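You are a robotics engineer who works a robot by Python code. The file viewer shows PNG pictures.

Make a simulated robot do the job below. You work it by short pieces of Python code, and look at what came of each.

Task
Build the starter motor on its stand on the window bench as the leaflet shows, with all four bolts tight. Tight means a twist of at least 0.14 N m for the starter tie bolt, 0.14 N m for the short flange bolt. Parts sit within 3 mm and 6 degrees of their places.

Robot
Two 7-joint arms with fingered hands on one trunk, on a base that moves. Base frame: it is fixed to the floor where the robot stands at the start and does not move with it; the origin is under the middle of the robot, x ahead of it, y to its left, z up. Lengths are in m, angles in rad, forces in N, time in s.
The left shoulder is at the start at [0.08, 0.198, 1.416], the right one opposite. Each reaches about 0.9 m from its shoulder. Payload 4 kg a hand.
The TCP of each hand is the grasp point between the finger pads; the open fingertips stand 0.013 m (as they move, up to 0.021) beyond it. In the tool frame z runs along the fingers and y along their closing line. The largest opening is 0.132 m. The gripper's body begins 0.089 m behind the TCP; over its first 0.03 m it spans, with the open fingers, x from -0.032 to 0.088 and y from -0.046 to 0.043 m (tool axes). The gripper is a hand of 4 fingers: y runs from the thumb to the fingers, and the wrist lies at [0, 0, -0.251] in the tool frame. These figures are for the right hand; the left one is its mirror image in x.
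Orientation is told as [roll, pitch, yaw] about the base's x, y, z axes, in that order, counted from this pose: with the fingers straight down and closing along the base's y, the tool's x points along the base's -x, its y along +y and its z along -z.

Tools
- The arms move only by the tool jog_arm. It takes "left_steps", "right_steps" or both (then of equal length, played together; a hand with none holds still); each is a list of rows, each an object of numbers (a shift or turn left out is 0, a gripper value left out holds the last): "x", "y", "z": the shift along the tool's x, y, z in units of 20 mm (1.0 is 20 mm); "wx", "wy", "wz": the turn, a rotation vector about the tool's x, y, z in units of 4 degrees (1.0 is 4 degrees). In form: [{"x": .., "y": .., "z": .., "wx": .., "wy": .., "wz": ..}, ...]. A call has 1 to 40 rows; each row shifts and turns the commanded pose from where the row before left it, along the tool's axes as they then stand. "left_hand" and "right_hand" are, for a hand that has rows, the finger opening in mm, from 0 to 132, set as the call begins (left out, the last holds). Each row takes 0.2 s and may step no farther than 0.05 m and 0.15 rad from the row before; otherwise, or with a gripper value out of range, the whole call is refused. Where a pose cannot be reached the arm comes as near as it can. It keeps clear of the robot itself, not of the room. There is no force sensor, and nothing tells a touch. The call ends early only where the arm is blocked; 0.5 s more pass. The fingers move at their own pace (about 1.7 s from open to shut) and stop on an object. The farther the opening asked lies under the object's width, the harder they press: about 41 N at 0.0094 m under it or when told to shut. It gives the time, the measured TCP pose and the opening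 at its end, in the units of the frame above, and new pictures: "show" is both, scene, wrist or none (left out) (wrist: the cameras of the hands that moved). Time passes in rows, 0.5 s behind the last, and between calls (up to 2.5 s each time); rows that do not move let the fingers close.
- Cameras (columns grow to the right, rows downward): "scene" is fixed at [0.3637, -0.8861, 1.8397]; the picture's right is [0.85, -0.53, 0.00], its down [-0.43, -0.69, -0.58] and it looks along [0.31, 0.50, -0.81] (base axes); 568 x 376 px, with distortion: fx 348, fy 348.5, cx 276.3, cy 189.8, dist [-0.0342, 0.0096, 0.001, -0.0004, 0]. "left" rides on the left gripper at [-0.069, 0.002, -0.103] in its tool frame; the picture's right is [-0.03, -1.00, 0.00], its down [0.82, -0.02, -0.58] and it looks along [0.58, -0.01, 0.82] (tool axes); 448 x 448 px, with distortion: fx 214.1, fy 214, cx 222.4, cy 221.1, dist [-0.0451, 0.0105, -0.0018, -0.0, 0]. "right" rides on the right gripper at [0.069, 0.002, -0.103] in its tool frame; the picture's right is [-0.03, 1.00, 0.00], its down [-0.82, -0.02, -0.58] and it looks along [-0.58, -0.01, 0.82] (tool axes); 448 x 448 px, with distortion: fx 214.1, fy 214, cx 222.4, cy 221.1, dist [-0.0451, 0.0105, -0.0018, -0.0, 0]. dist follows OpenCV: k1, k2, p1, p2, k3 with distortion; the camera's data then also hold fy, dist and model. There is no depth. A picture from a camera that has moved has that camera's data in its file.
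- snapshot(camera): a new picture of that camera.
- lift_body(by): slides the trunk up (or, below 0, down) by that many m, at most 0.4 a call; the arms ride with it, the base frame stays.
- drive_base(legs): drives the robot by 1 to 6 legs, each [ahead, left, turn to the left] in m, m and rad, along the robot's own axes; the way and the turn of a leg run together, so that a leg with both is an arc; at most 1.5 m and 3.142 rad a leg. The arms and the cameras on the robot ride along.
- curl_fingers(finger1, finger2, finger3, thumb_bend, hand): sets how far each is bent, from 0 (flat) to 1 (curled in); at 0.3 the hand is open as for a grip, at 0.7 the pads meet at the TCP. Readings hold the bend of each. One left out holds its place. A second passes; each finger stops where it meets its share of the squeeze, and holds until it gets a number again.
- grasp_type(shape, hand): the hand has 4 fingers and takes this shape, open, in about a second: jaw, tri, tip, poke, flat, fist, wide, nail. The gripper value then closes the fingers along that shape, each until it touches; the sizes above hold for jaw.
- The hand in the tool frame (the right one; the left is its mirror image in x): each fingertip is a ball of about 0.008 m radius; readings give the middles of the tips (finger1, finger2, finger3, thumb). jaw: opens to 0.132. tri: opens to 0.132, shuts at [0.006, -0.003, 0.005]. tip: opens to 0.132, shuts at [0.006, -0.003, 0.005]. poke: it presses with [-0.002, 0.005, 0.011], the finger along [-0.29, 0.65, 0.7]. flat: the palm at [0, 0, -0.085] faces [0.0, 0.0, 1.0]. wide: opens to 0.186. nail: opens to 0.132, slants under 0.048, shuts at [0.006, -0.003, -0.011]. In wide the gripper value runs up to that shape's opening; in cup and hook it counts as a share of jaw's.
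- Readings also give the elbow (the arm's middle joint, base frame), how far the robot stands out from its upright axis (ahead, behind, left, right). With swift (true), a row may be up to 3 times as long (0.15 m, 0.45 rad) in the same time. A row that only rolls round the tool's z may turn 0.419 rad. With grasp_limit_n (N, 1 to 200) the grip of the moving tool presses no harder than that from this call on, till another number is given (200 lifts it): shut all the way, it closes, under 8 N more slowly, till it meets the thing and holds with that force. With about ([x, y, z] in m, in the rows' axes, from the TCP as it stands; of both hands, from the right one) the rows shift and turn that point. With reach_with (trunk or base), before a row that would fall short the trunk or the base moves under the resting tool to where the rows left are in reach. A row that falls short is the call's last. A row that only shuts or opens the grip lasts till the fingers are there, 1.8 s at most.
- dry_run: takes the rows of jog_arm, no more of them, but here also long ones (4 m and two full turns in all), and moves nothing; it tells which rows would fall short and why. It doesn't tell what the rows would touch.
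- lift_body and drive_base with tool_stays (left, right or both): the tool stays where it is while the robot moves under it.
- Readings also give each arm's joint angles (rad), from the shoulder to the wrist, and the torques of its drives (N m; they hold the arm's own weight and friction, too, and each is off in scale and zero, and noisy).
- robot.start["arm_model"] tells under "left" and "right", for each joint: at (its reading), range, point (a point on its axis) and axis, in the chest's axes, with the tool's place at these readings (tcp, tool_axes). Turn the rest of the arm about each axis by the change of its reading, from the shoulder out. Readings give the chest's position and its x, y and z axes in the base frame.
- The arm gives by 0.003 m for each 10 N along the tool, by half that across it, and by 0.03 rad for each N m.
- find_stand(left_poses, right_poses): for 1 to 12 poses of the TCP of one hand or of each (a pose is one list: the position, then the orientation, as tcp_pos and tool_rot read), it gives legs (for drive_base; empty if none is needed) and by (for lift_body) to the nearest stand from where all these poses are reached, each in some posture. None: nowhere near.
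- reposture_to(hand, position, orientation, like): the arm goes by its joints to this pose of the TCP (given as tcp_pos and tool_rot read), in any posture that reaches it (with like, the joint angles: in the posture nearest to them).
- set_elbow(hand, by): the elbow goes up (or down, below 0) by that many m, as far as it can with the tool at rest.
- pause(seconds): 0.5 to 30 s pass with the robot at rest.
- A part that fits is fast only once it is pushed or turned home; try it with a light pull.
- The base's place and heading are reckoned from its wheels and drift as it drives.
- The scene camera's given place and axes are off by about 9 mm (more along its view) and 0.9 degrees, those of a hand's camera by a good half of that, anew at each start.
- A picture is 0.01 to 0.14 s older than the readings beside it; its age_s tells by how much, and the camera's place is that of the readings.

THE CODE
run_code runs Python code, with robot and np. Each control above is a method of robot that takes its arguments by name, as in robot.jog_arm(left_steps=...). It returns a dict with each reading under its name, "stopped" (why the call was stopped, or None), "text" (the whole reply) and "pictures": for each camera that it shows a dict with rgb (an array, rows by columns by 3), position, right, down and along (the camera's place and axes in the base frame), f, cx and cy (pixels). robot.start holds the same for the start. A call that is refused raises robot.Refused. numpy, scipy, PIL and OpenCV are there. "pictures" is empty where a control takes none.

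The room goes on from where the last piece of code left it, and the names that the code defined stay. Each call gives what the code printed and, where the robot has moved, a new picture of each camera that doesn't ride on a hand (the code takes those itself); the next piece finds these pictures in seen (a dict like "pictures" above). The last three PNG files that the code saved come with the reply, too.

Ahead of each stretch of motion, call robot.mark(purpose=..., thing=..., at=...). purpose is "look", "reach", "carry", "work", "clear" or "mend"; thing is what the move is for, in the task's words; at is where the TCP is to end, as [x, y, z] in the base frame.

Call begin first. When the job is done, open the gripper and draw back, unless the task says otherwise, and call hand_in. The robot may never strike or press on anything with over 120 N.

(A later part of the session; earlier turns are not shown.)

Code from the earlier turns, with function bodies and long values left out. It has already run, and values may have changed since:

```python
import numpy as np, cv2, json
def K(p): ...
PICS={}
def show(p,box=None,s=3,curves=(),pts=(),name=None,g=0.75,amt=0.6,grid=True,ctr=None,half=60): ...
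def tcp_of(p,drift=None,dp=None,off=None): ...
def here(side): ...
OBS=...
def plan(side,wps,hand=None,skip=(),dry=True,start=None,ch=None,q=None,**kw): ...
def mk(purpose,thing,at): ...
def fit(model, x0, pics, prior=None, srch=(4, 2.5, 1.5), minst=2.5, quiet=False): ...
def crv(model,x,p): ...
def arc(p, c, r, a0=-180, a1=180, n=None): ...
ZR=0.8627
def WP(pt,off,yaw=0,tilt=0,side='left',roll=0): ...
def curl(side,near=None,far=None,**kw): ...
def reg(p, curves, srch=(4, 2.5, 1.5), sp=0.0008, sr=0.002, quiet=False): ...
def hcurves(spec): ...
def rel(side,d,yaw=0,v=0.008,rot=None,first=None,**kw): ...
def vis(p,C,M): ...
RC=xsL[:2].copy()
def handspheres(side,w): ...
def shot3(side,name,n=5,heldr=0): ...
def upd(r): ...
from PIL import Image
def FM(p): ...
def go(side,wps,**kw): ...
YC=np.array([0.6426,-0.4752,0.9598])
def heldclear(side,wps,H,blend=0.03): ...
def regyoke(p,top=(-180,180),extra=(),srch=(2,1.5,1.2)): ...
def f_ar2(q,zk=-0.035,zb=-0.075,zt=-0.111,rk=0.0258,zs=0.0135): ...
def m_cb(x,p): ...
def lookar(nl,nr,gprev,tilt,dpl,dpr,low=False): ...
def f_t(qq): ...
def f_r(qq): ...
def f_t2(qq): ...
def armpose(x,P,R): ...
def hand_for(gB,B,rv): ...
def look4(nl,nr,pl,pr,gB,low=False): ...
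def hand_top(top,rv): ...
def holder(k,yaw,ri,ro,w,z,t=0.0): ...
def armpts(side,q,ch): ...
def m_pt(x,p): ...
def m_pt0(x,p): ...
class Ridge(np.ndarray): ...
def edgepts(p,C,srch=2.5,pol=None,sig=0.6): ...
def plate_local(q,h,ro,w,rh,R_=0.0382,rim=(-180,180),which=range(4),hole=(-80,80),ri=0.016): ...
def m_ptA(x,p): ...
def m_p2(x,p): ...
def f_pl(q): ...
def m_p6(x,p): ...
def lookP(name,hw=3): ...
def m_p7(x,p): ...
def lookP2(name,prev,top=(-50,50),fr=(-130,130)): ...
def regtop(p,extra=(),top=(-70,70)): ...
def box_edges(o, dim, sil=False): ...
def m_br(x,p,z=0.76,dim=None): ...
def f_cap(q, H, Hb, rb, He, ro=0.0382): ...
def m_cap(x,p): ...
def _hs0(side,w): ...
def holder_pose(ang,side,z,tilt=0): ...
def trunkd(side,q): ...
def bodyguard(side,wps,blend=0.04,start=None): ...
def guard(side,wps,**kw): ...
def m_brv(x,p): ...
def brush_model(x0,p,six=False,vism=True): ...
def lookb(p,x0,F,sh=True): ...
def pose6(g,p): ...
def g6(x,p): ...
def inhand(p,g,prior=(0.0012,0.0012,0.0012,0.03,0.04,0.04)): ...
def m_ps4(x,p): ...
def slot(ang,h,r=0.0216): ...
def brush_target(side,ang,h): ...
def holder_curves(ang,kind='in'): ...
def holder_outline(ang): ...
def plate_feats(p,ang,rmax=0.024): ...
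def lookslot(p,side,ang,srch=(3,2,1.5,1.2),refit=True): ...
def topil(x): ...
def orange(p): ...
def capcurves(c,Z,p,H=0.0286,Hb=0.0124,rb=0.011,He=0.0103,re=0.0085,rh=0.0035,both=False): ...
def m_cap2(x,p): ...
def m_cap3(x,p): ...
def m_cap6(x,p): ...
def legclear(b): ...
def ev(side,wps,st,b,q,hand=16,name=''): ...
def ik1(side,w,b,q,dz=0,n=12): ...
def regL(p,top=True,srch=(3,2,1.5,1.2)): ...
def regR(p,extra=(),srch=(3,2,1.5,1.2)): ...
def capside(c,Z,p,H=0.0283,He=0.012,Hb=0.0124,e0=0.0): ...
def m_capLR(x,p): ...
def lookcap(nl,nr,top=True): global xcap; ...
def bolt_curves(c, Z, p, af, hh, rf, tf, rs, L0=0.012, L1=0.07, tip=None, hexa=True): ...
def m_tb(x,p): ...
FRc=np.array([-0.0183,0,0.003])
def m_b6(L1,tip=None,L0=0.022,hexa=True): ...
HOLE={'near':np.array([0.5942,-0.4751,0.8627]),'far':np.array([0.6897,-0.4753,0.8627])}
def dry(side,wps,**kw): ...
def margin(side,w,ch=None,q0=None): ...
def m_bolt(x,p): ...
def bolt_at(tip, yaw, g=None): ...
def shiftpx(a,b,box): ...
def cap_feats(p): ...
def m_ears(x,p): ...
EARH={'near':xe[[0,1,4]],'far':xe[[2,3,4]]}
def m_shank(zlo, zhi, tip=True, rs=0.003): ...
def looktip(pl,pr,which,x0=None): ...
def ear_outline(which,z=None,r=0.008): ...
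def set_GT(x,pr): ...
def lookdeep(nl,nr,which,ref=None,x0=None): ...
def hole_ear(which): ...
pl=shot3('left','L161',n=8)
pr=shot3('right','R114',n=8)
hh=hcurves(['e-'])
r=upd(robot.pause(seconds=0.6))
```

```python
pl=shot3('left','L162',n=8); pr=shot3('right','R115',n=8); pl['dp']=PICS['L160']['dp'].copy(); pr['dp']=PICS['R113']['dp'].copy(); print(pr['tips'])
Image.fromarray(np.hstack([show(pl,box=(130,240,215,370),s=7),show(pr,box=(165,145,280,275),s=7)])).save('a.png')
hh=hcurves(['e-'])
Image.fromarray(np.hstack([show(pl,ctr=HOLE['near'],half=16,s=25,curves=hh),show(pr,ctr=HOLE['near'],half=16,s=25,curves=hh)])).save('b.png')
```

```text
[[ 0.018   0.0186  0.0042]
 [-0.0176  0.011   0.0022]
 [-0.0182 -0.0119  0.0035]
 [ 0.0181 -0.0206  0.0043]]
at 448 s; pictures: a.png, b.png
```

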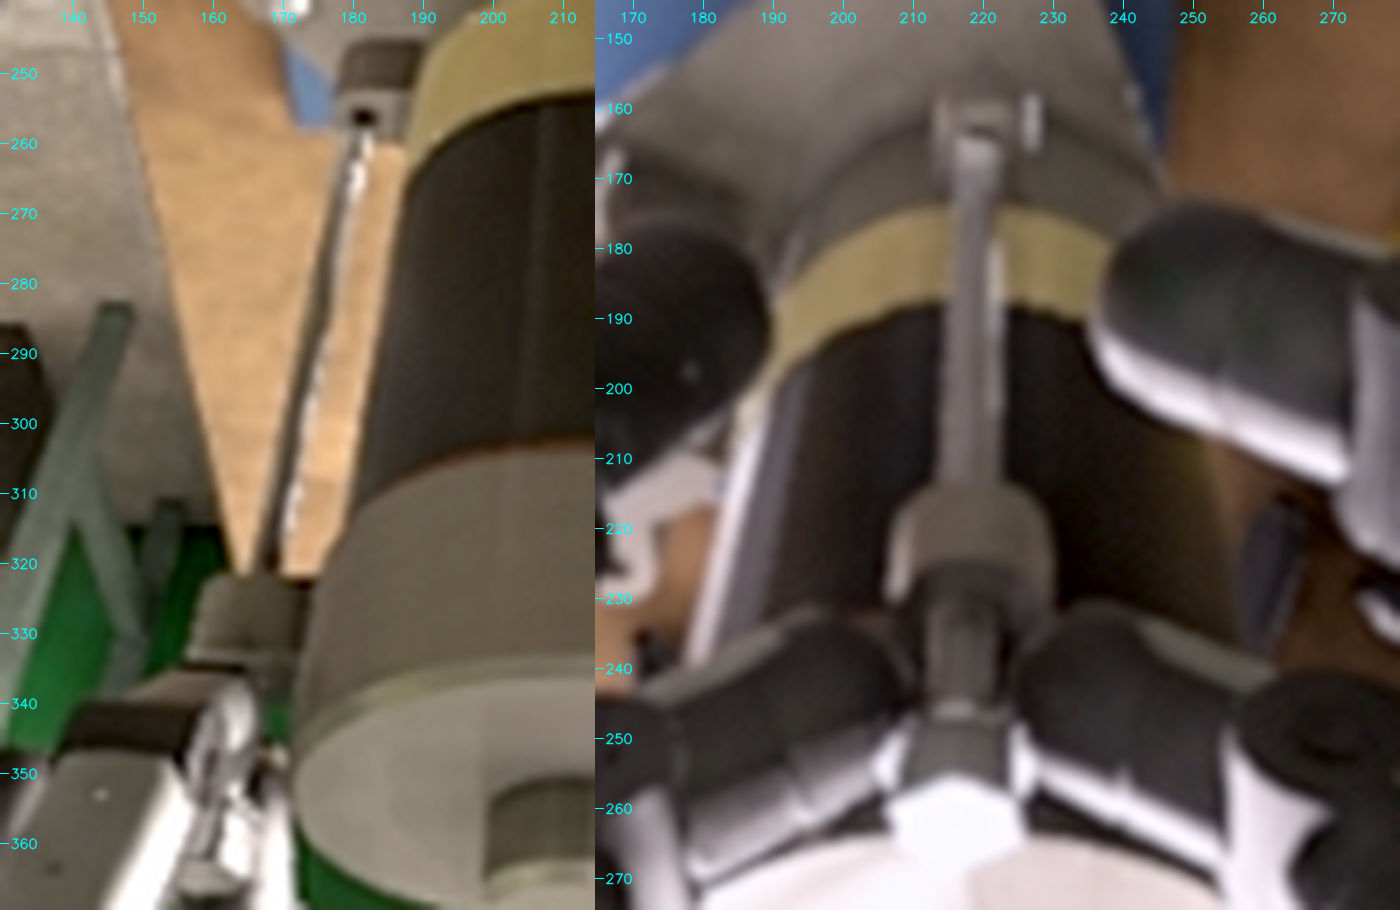

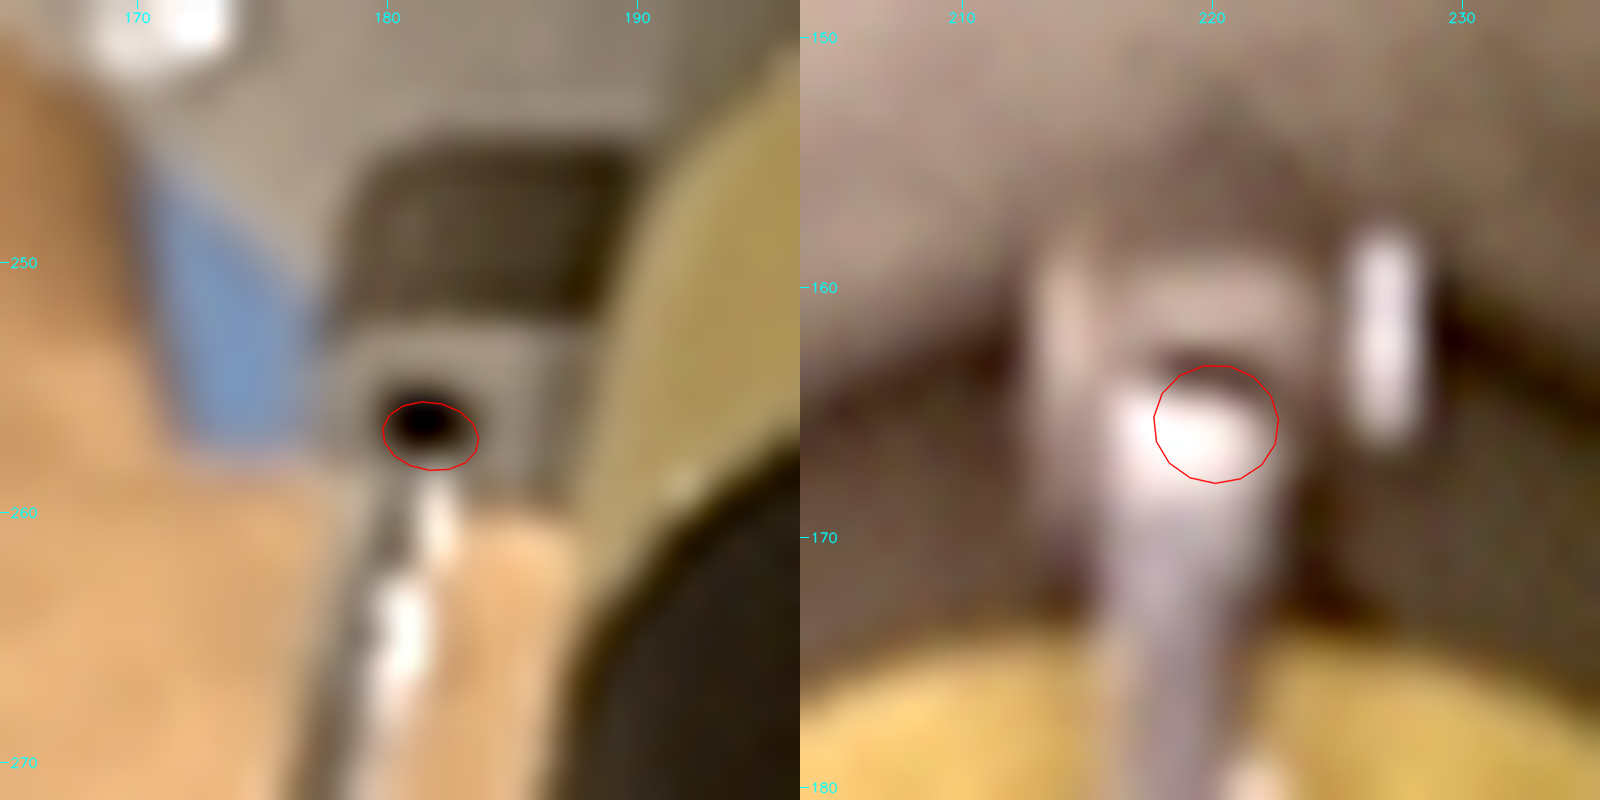

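```python
r=curl('right',far=0.62)
```

```text
right tips [[0.018, 0.0186, 0.0042], [-0.0181, 0.0159, 0.0055], [-0.0184, -0.0174, 0.0055], [0.0181, -0.0206, 0.0043]] bend [0.63, 0.65, 0.64, 0.63] shape fingers grip 0.0242 t 449.5
at 449 s; pictures: scene
```

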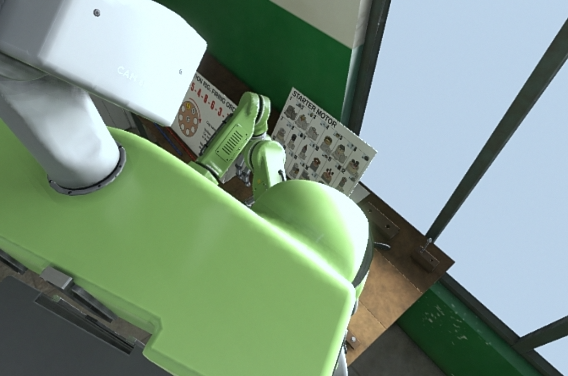

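```python
pl=shot3('left','L163',n=8); pr=shot3('right','R116',n=8); pl['dp']=PICS['L160']['dp'].copy(); pr['dp']=PICS['R113']['dp'].copy(); print(pr['tips'])
Image.fromarray(np.hstack([show(pl,box=(130,240,215,370),s=7),show(pr,box=(165,145,280,275),s=7)])).save('a.png')
hh=hcurves(['e-'])
Image.fromarray(np.hstack([show(pl,ctr=HOLE['near'],half=16,s=25,curves=hh),show(pr,ctr=HOLE['near'],half=16,s=25,curves=hh)])).save('b.png')
```

```text
[[ 0.018   0.0186  0.0042]
 [-0.0181  0.0159  0.0055]
 [-0.0184 -0.0174  0.0055]
 [ 0.0181 -0.0206  0.0043]]
at 449 s; pictures: a.png, b.png
```

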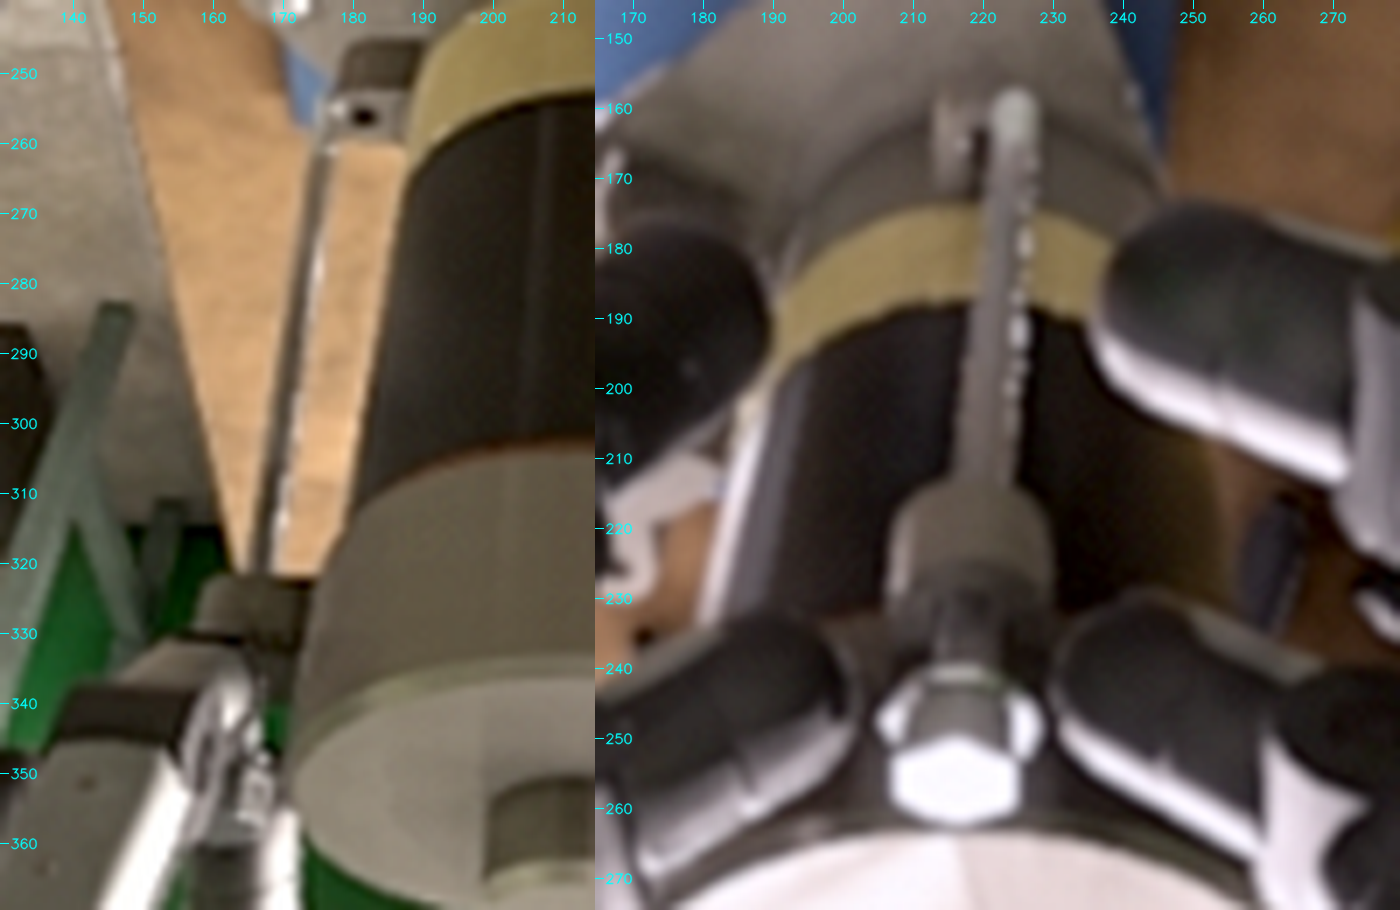

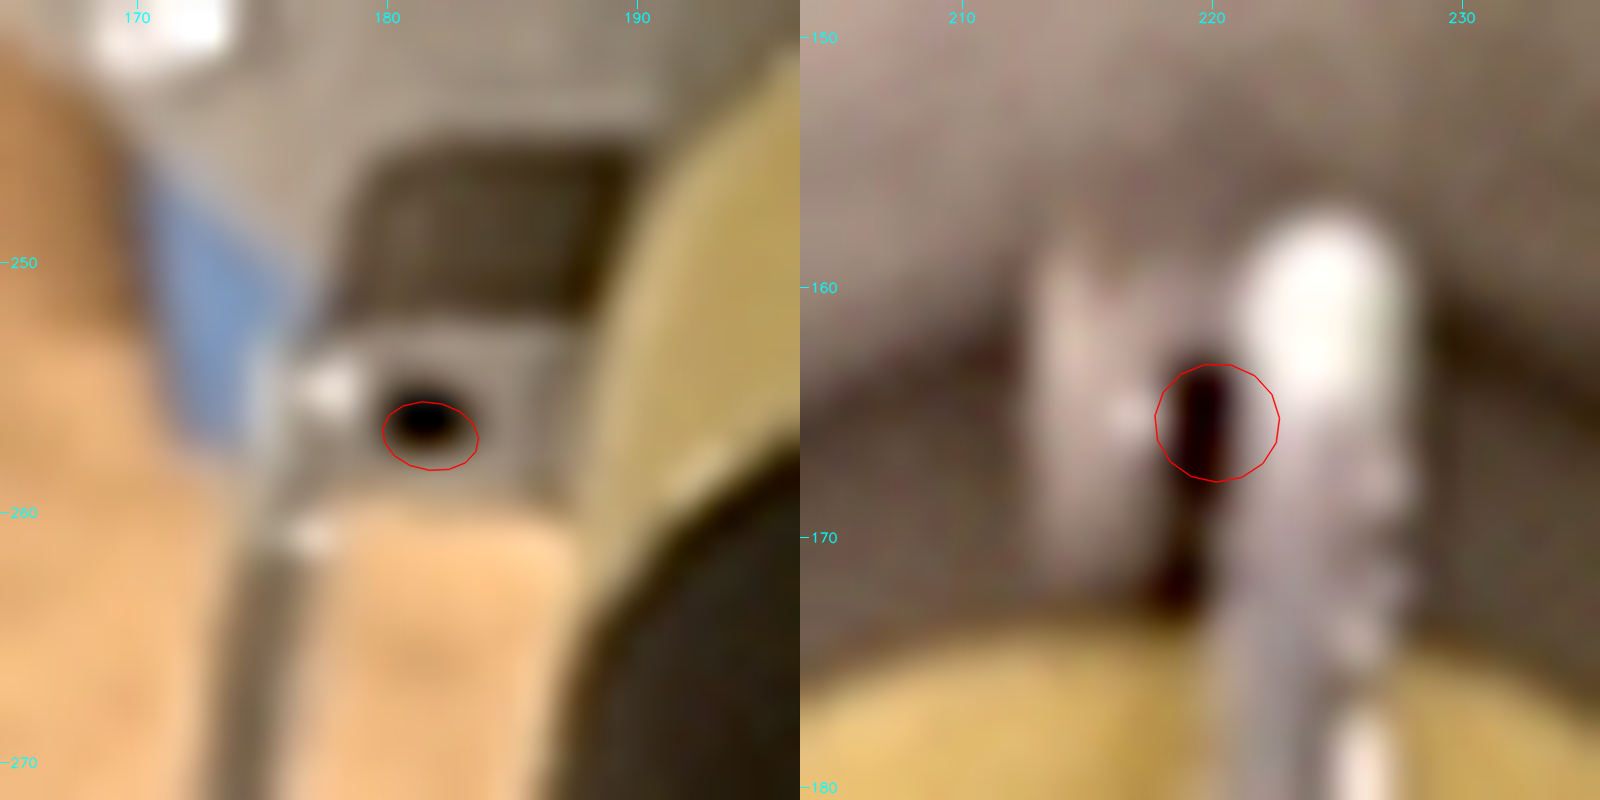

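```python
cl=regL(pl,top=False)
m=m_shank({'left':[(0.008,0.09)],'right':[(0.002,0.075)]},0,tip=False)
x0=np.array([0.5877,-0.4705,0.8627,0.055,-0.043])
x=fit(m,x0,[pl,pr],prior=[0.003,0.003,0.0001,0.03,0.03],srch=(2,1.5,1.2)); print((x[:3]-HOLE['near'])*1000,'at ear',(x[:2]+x[3:5]*0.1053-EARH['near'][:2])*1000); xs=x
Image.fromarray(np.hstack([show(pl,box=(130,240,215,370),s=7,curves=crv(m,x,pl)),show(pr,box=(165,145,280,275),s=7,curves=crv(m,x,pr))])).save('a.png')
zp=0.889; sp=x[:2]+x[3:5]*(zp-0.8627)
OBS['bolt1']=('cyl',0.5945,-0.4757,0.0075,0.994)
OBS['hear1']=('cyl',0.5942,-0.4751,0.008,0.8627)
gp=WP([sp[0]-0.0002,HOLE['near'][1]+0.001-pr['dp'][1],zp],FRc+[0,0,0.001],2,20,'right')
P,R=here('right'); mid=WP([0.590,-0.476,0.95],FRc,2,12,'right')
keep={k:OBS.pop(k) for k in ('ear1','bolt1')}
OBS['ear1b']=('box',np.array([0.596,-0.4752,0.978]),np.eye(3),np.array([0.0105,0.008,0.016]))
plan('right',[mid,gp],hand=36,blend=0.02,v=0.015); plan('right',[mid,gp],hand=36,blend=0.02,v=0.015,skip=('motor','comm')); print(guard('right',[mid,gp]),margin('right',gp))
H=handspheres('right',0.006); X=H[:,:3]@gp[1].T+gp[0]; print('closed: to yoke',(np.hypot(X[:,0]-YC[0],X[:,1]-YC[1])-H[:,3]-0.0383)[X[:,2]<1.0].min())
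```

```text
reg L163 [-0.6  1.4  0.5 -0.6  0.1 -0. ] rms px 0.41 96
fit [ 587.9 -470.4  862.7   61.1  -43.8] +- [0.43 0.26 0.1  7.49 5.76] rms px 0.39 n 66
[-6.263   4.6846 -0.    ] at ear [ 0.8941 -0.0341]
right 9 rows; every row is in reach | close: {('hand', 'motor'): (0.008, 0), ('hand', 'ear1b'): (0.009, 0), ('hand', 'boss'): (0.028, 10), ('hand', 'hear1'): (0.023, 10)} of 11 | ik 0.0003 [-0.78 -0.36  0.73  1.29  2.22  1.87  2.2 ]
right 9 rows; every row is in reach | close: {('hand', 'ear1b'): (0.009, 0), ('hand', 'boss'): (0.028, 10), ('hand', 'hear1'): (0.023, 10)} of 11 | ik 0.0003 [-0.78 -0.36  0.73  1.29  2.22  1.87  2.2 ]
0.142 (np.float64(0.705), array([-0.78, -0.13,  0.25,  1.63,  2.16,  1.99,  2.11]), np.float64(0.0))
closed: to yoke 0.007643555162368837
at 449 s; pictures: scene, a.png
```

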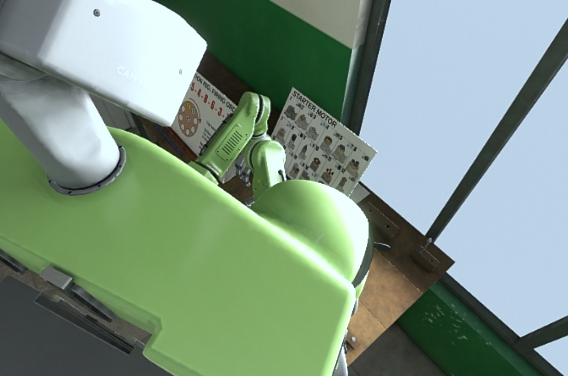

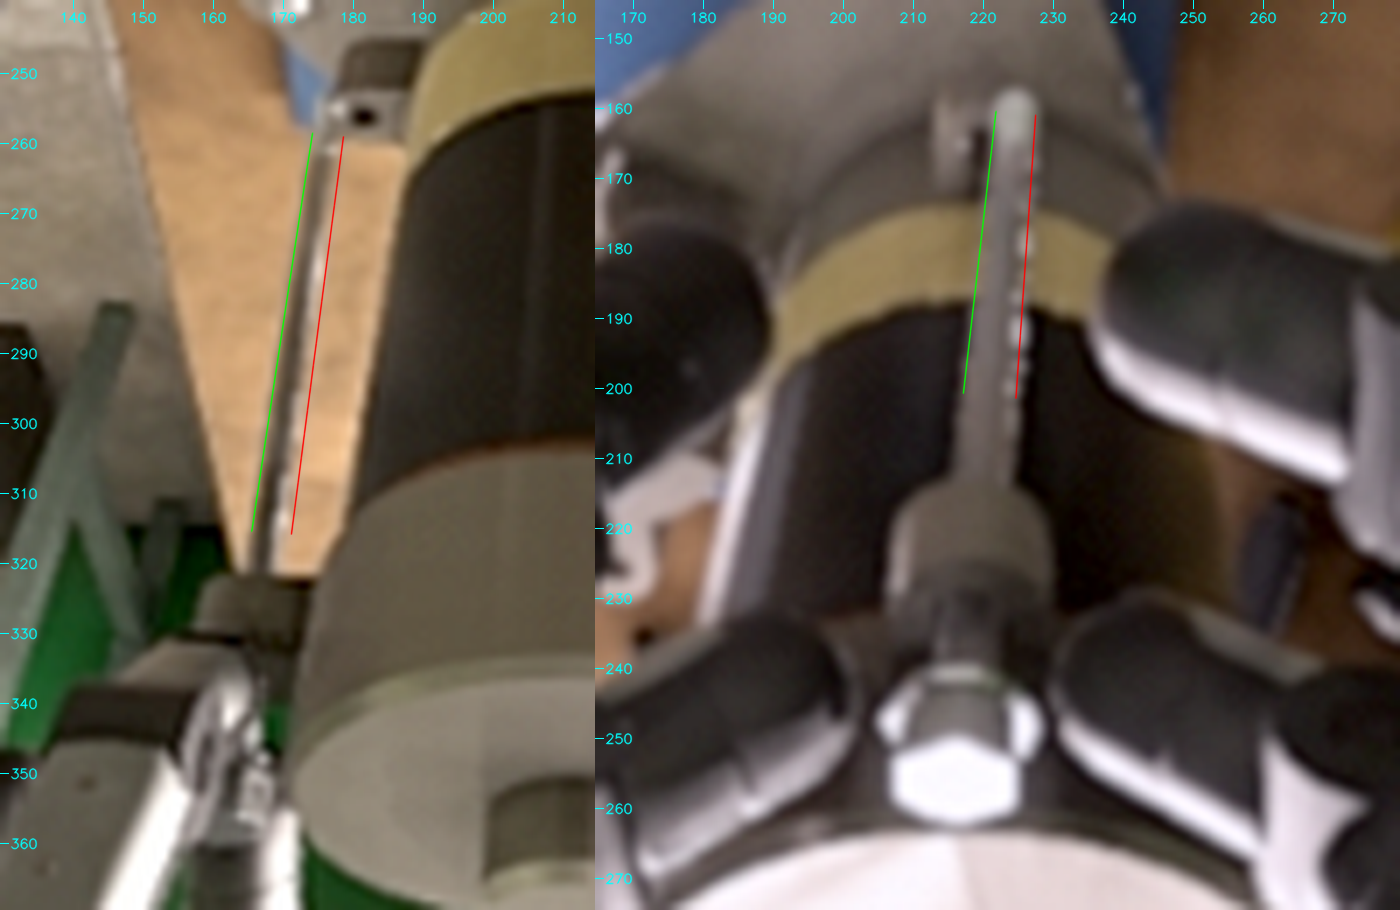

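```python
mk('mend','starter tie bolt',gp[0])
r=go('right',[mid,gp],hand=36,blend=0.02,v=0.02,pre=2); print(r['right_fingertips'])
```

```text
right 8 rows; at [ 0.5704 -0.477   0.886 ] err mm [-0.4 -1.2 -0.5] deg [ 0.08  0.13 -0.04] grip 0.0364 q [-0.785, -0.353, 0.71, 1.307, 2.218, 1.874, 2.196] t 452.4
[[0.0184, 0.0255, 0.0051], [-0.0188, 0.0259, 0.0048], [-0.0179, -0.026, 0.0055], [0.0185, -0.0257, 0.0048]]
at 452 s; pictures: scene
```

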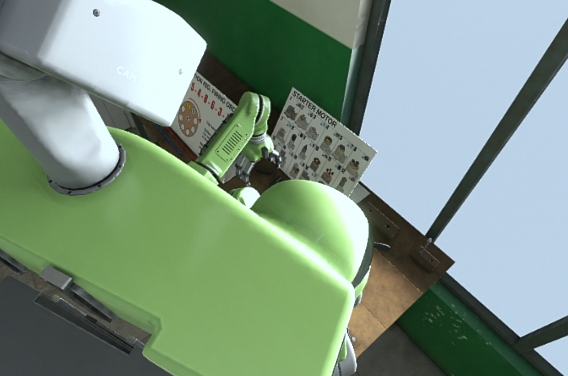

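```python
def lookfoot(nl,nr,which,x0,zr=(0.002,0.075),zl=(0.004,0.09),ztip=0.0002,dpr=None):
    pl=shot3('left',nl,n=8); pr=shot3('right',nr,n=8); pl['dp']=PICS['L163']['dp'].copy()
    if dpr is not None: pr['dp']=dpr.copy()
    cr=hcurves(['s-' if which=='near' else 's+'])+hole_ear(which)+[arc(pr,[*RC[:2],z],0.0382,a,b) for a,b in ((-60,-18),(18,60)) for z in (ZR,0.8914)]
    cr=[vis(pr,c,FM(pr)) for c in cr]; reg(pr,cr,srch=(3,2,1.5,1.2),sp=np.array([0.002,0.002,0.0007]),sr=0.001)
    m=m_shank({'left':zl if isinstance(zl,list) else [zl],'right':zr if isinstance(zr,list) else [zr]},0,tip=False)
    x=fit(m,x0,[pl,pr],prior=[0.002,0.002,ztip,0.02,0.02],srch=(2,1.5,1.2))
    P,R=tcp_of(pr); T=np.array(pr['tips']); mid=P+R@T[1:3].mean(0); sp=np.r_[x[:2]+x[3:5]*(mid[2]-x[2]),mid[2]]
    print('tip - hole mm',((x[:3]-HOLE[which])*1000).round(2),'shank - pinch middle',((sp-mid)*1000).round(2),'pinch z',mid[2].round(4),'tips',T[1:3].tolist())
    hh=hcurves(['e-' if which=='near' else 'e+'])
    Image.fromarray(np.hstack([show(pl,ctr=x[:3]+[0,0,0.045],half=56,s=8,curves=crv(m,x,pl)+hh),show(pr,ctr=x[:3]+[0,0,0.04],half=64,s=7,curves=crv(m,x,pr)+hh+crv(lambda x,p:cr,0,pr))])).save('b.png'); return x,pl,pr
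x,pl,pr=lookfoot('L164','R117','near',xs,zl=(0.06,0.09),dpr=PICS['R116']['dp']); show(pr,s=2,name='a.png');
```

```text
reg R117 [ 0.7  1.8 -0.1 -0.1 -0.   0.1] rms px 0.44 31
fit [ 587.5 -470.5  862.7   55.7  -39.9] +- [ 1.03  0.19  0.2  13.72  3.84] rms px 0.4 n 50
tip - hole mm [-6.72  4.61  0.  ] shank - pinch middle [-1.47  3.25  0.  ] pinch z 0.8873 tips [[-0.0188, 0.0259, 0.0048], [-0.0179, -0.026, 0.0055]]
a.png R117 box (0, 0, 448, 448) s 2
at 452 s; pictures: b.png, a.png
```

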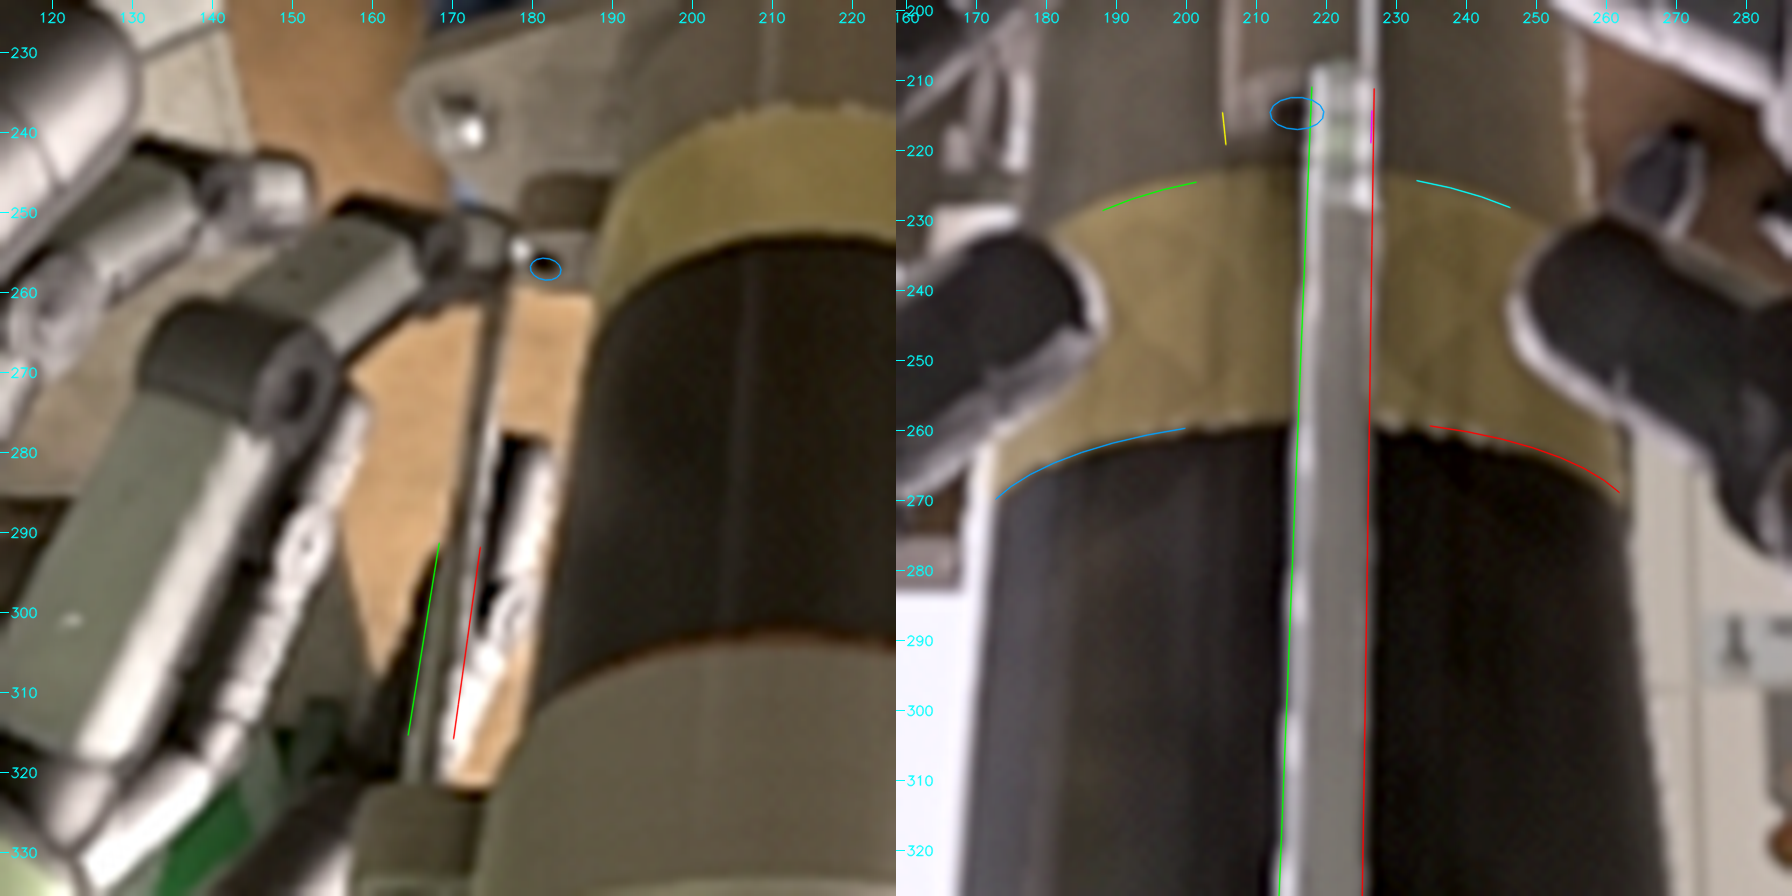

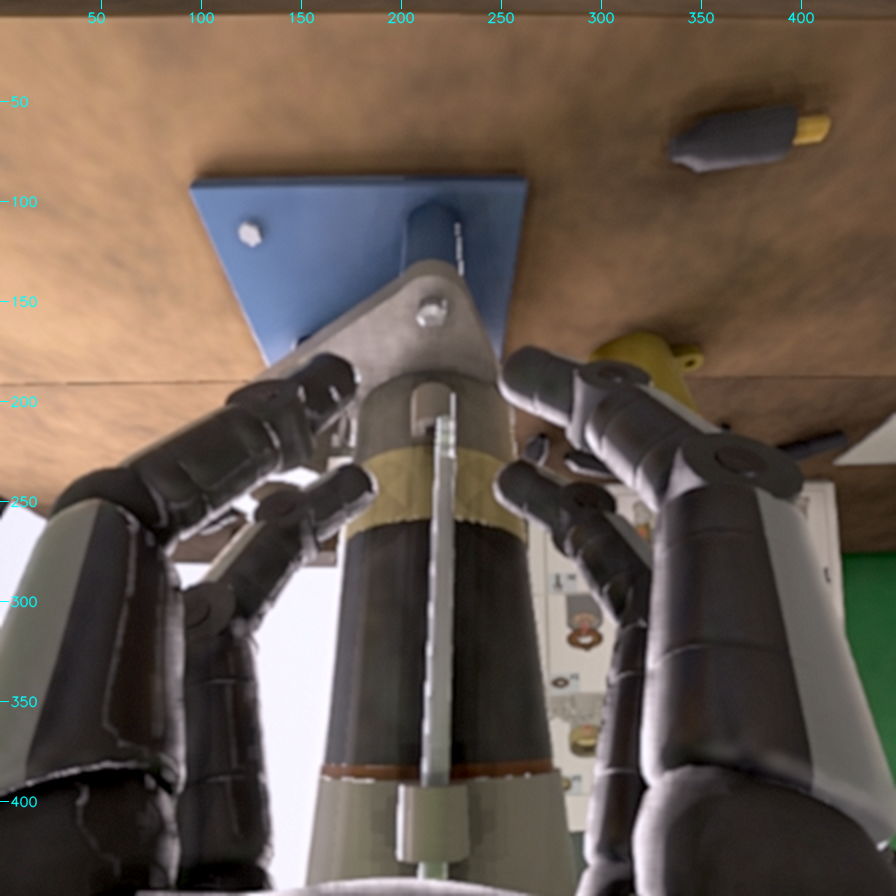

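```python
r=curl('right',far=0.74)
```

```text
right tips [[0.0184, 0.0255, 0.0051], [-0.018, 0.02, 0.005], [-0.018, -0.0202, 0.006], [0.0185, -0.0257, 0.0048]] bend [0.59, 0.63, 0.63, 0.59] shape fingers grip 0.0371 t 453.7
at 454 s; pictures: scene
```

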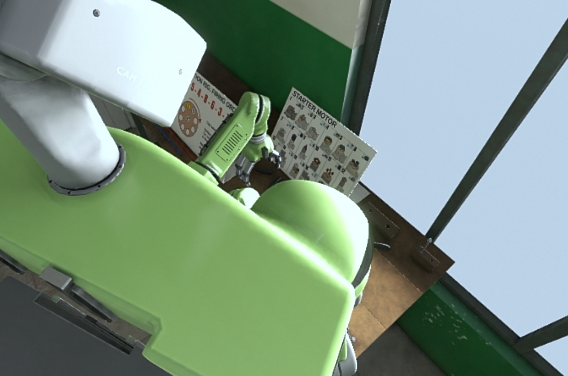

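```python
def lookfoot2(nl,nr,which,x0,dpr=None,zr=[(0.001,0.013),(0.036,0.075)],zl=[(0.035,0.09)],useL=True,ztip=0.0002):
    pl=shot3('left',nl,n=8); pr=shot3('right',nr,n=8); pl['dp']=PICS['L163']['dp'].copy()
    if dpr is not None: pr['dp']=dpr.copy()
    hh=hcurves(['e-' if which=='near' else 'e+'])
    ims=[show(pl,ctr=HOLE[which]+[0,0,0.008],half=25,s=16,curves=hh),show(pr,ctr=HOLE[which]+[0,0,0.008],half=25,s=16,curves=hh+hole_ear(which))]
    Image.fromarray(np.hstack(ims)).save('b.png'); print(pr['tips'][1:3].tolist()); return pl,pr
pl,pr=lookfoot2('L165','R118','near',x,dpr=PICS['R117']['dp']); show(pr,box=(160,190,280,445),s=4,name='a.png');
```

```text
[[-0.018, 0.02, 0.005], [-0.018, -0.0202, 0.006]]
a.png R118 box (160, 190, 280, 445) s 4
at 454 s; pictures: b.png, a.png
```

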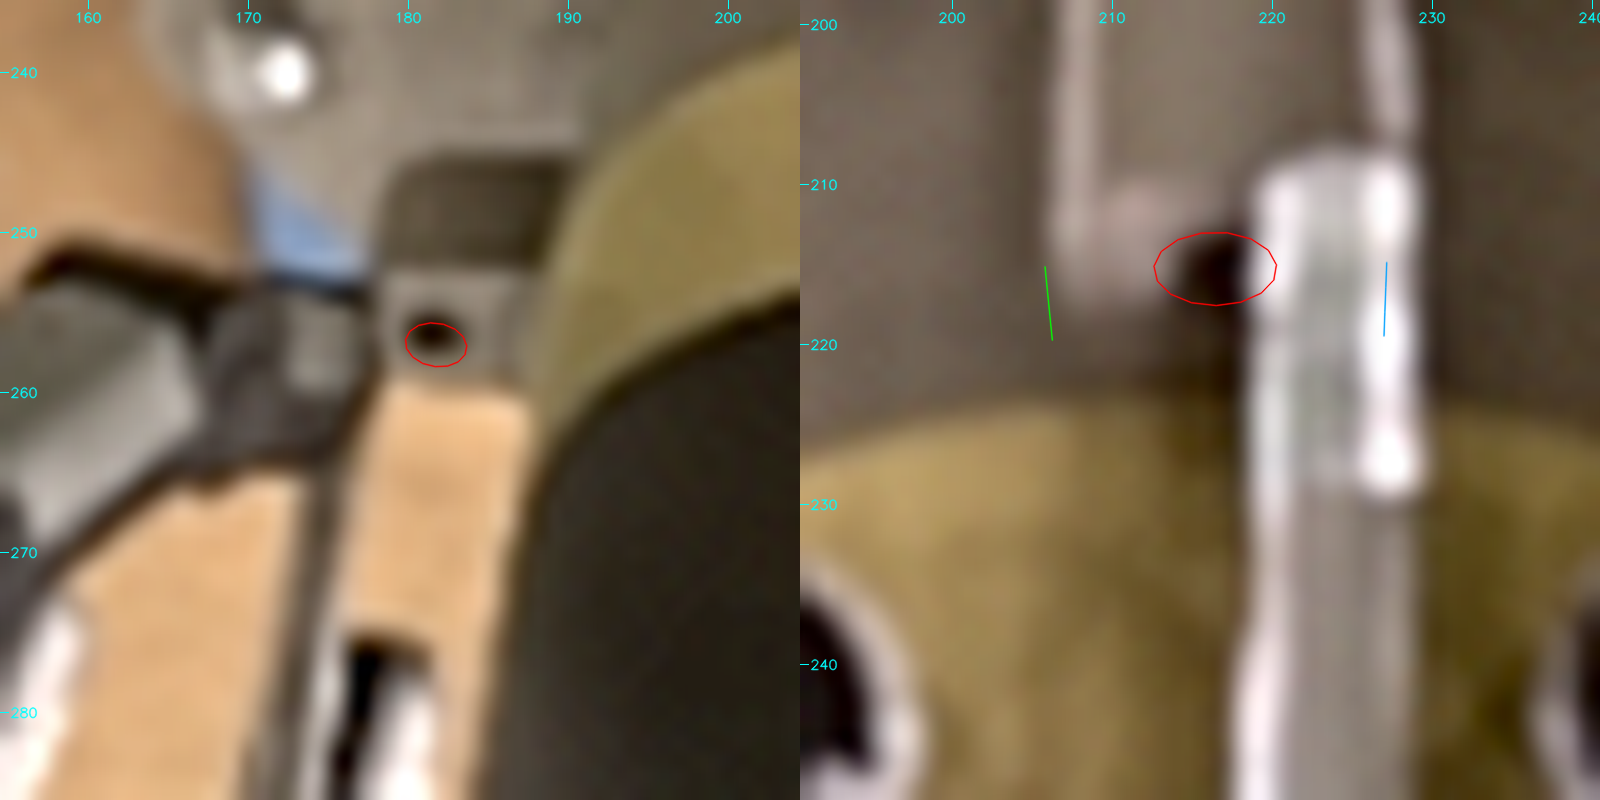

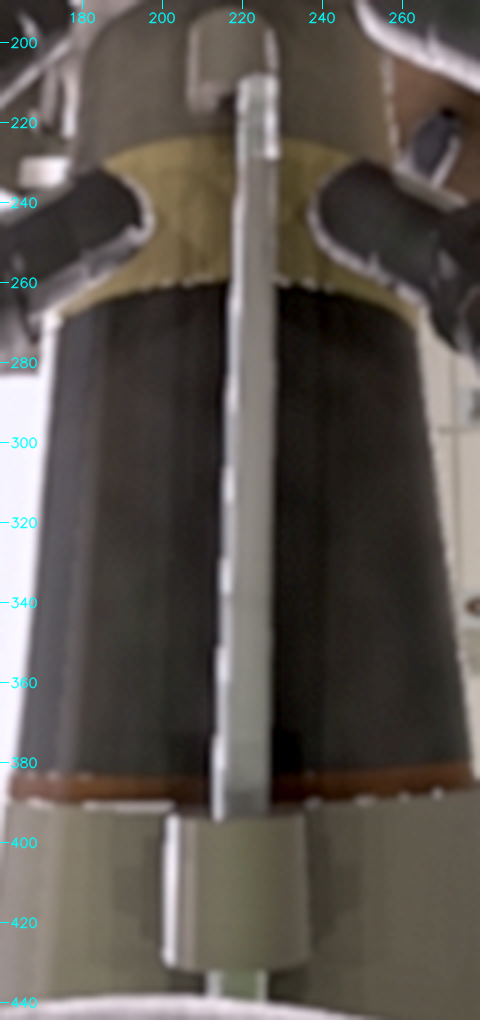

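```python
r=upd(robot.pause(seconds=1.8)); print(r['right_fingertips'],r['t'])
```

```text
[[0.0184, 0.0255, 0.0051], [-0.0183, 0.0157, 0.0032], [-0.0181, -0.0153, 0.0035], [0.0185, -0.0257, 0.0048]] 455.5
at 455 s; pictures: scene
```

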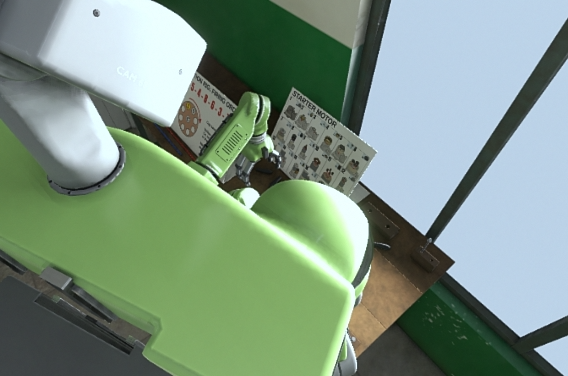

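```python
pl,pr=lookfoot2('L166','R119','near',x,dpr=PICS['R117']['dp']); show(pr,box=(160,190,280,445),s=4,name='a.png');
```

```text
[[-0.0183, 0.0157, 0.0032], [-0.0181, -0.0153, 0.0035]]
a.png R119 box (160, 190, 280, 445) s 4
at 456 s; pictures: b.png, a.png
```

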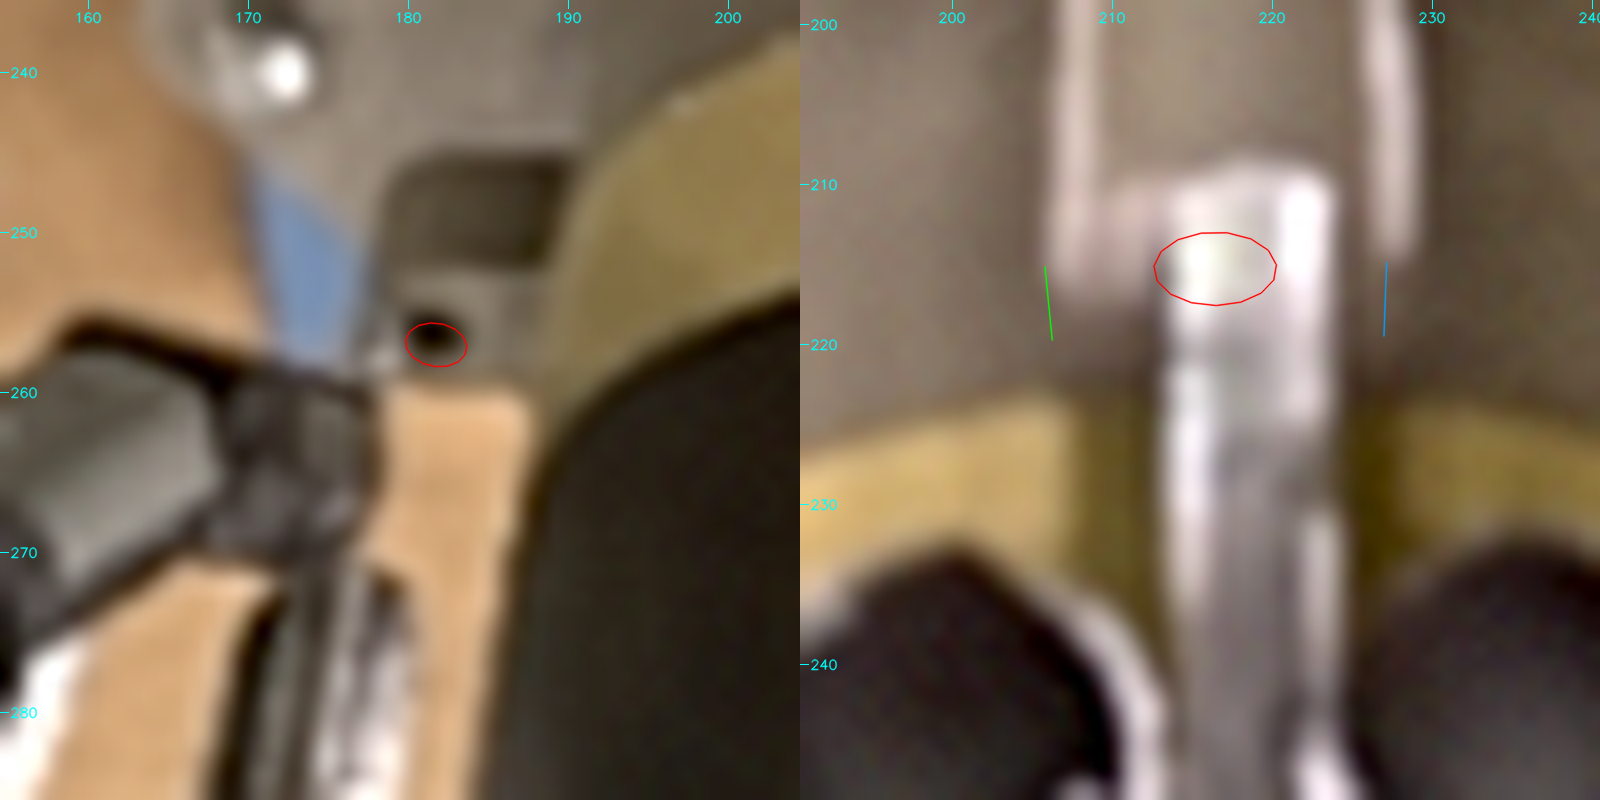

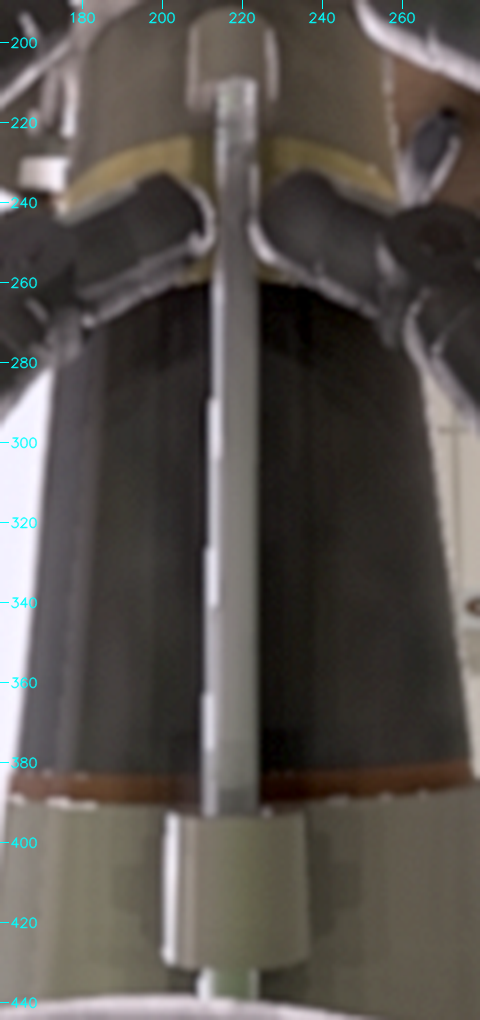

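```python
r=rel('right',[0.0038,-0.0002,0.0003],v=0.003); print(r['right_fingertips'])
```

```text
right 4 rows; at [ 0.5745 -0.4772  0.8858] err mm [-0.4 -1.2 -0. ] deg [-0.01  0.07  0.02] grip 0.037 q [-0.773, -0.347, 0.707, 1.304, 2.224, 1.864, 2.189] t 457.4
[[0.0184, 0.0255, 0.0051], [-0.0184, 0.0087, 0.0029], [-0.0181, -0.0083, 0.0028], [0.0185, -0.0257, 0.0048]]
at 457 s; pictures: scene
```

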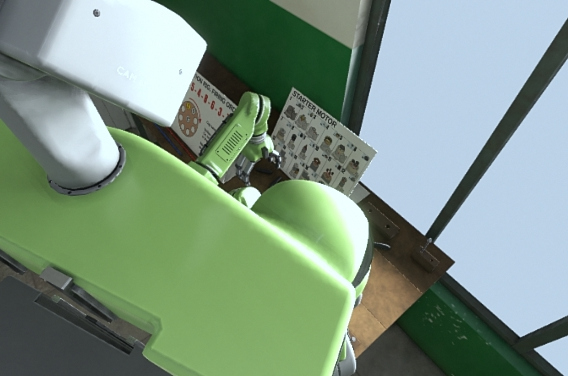

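```python
pl,pr=lookfoot2('L167','R120','near',x,dpr=PICS['R117']['dp']); show(pr,box=(160,190,280,445),s=4,name='a.png');
```

```text
[[-0.0184, 0.0087, 0.0029], [-0.0181, -0.0083, 0.0028]]
a.png R120 box (160, 190, 280, 445) s 4
at 457 s; pictures: b.png, a.png
```

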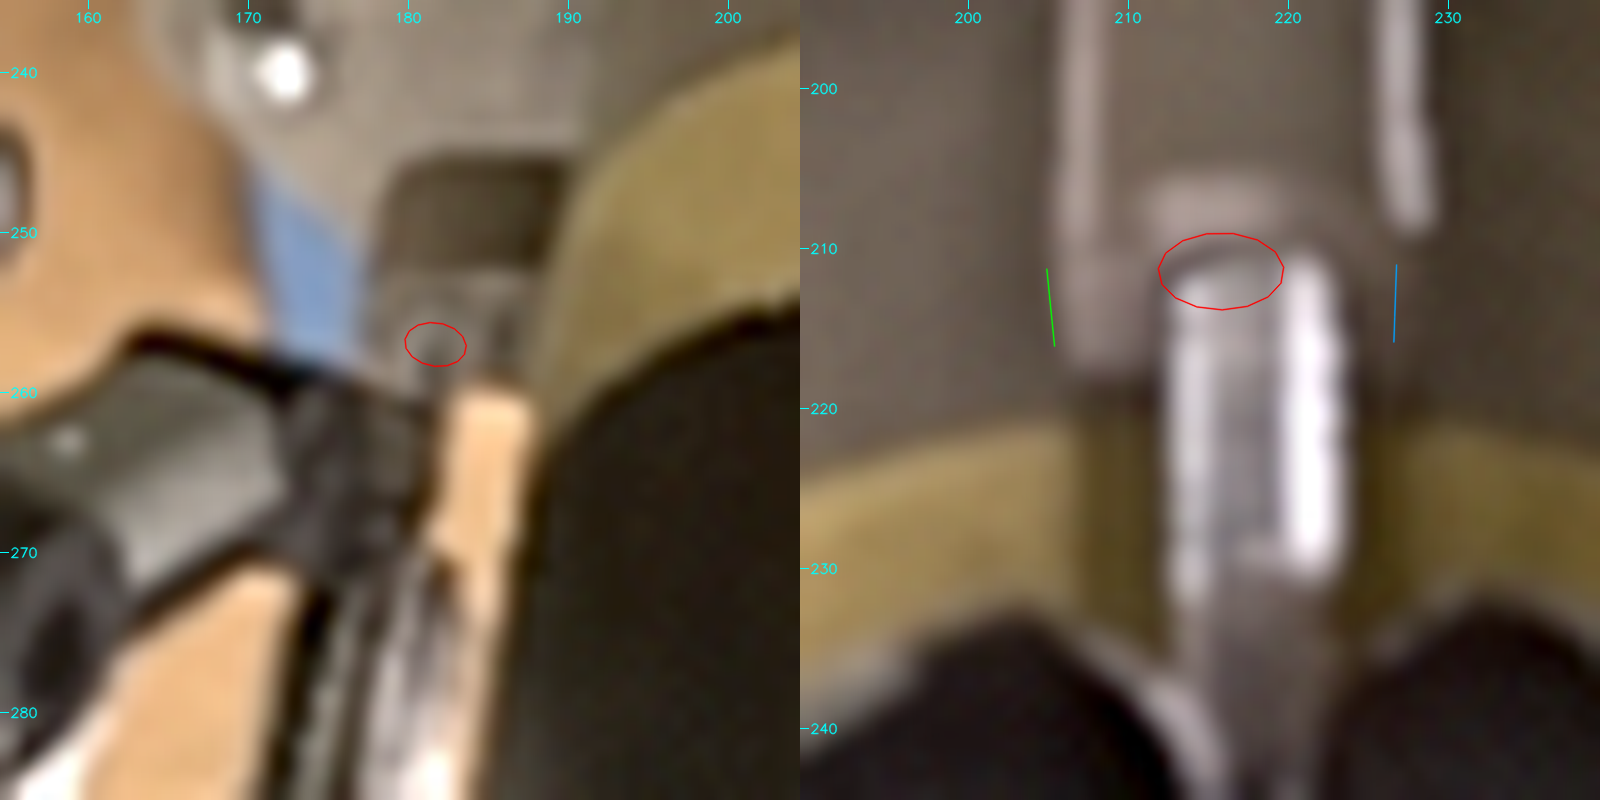

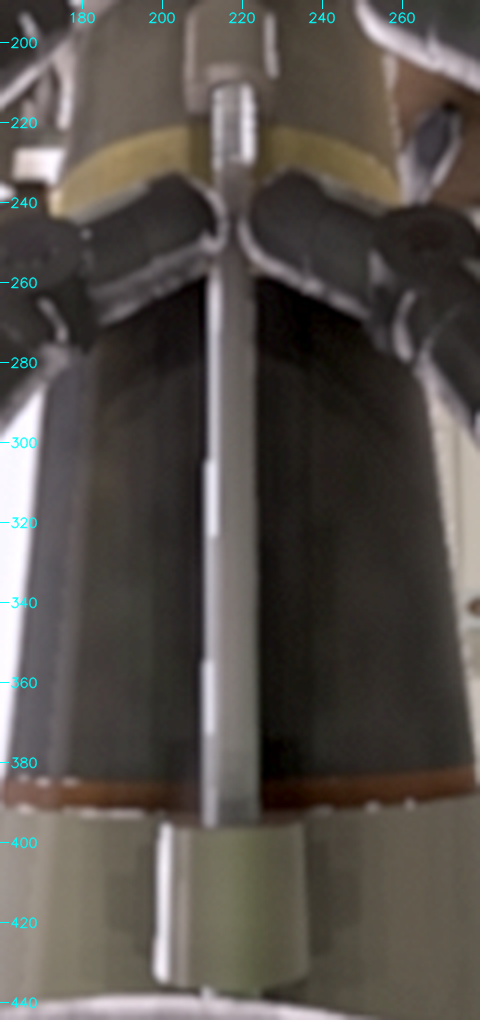

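```python
r=rel('right',[0,-0.0001,-0.005],v=0.002); print(r['right_fingertips'])
```

```text
right 5 rows; at [ 0.5753 -0.4764  0.8808] err mm [-0.1 -0.8  0.2] deg [ 0.04 -0.13 -0.11] grip 0.037 q [-0.773, -0.339, 0.696, 1.297, 2.231, 1.85, 2.199] t 458.8
[[0.0184, 0.0255, 0.0051], [-0.0184, 0.0087, 0.0029], [-0.0181, -0.0083, 0.0028], [0.0185, -0.0257, 0.0048]]
at 459 s; pictures: scene
```

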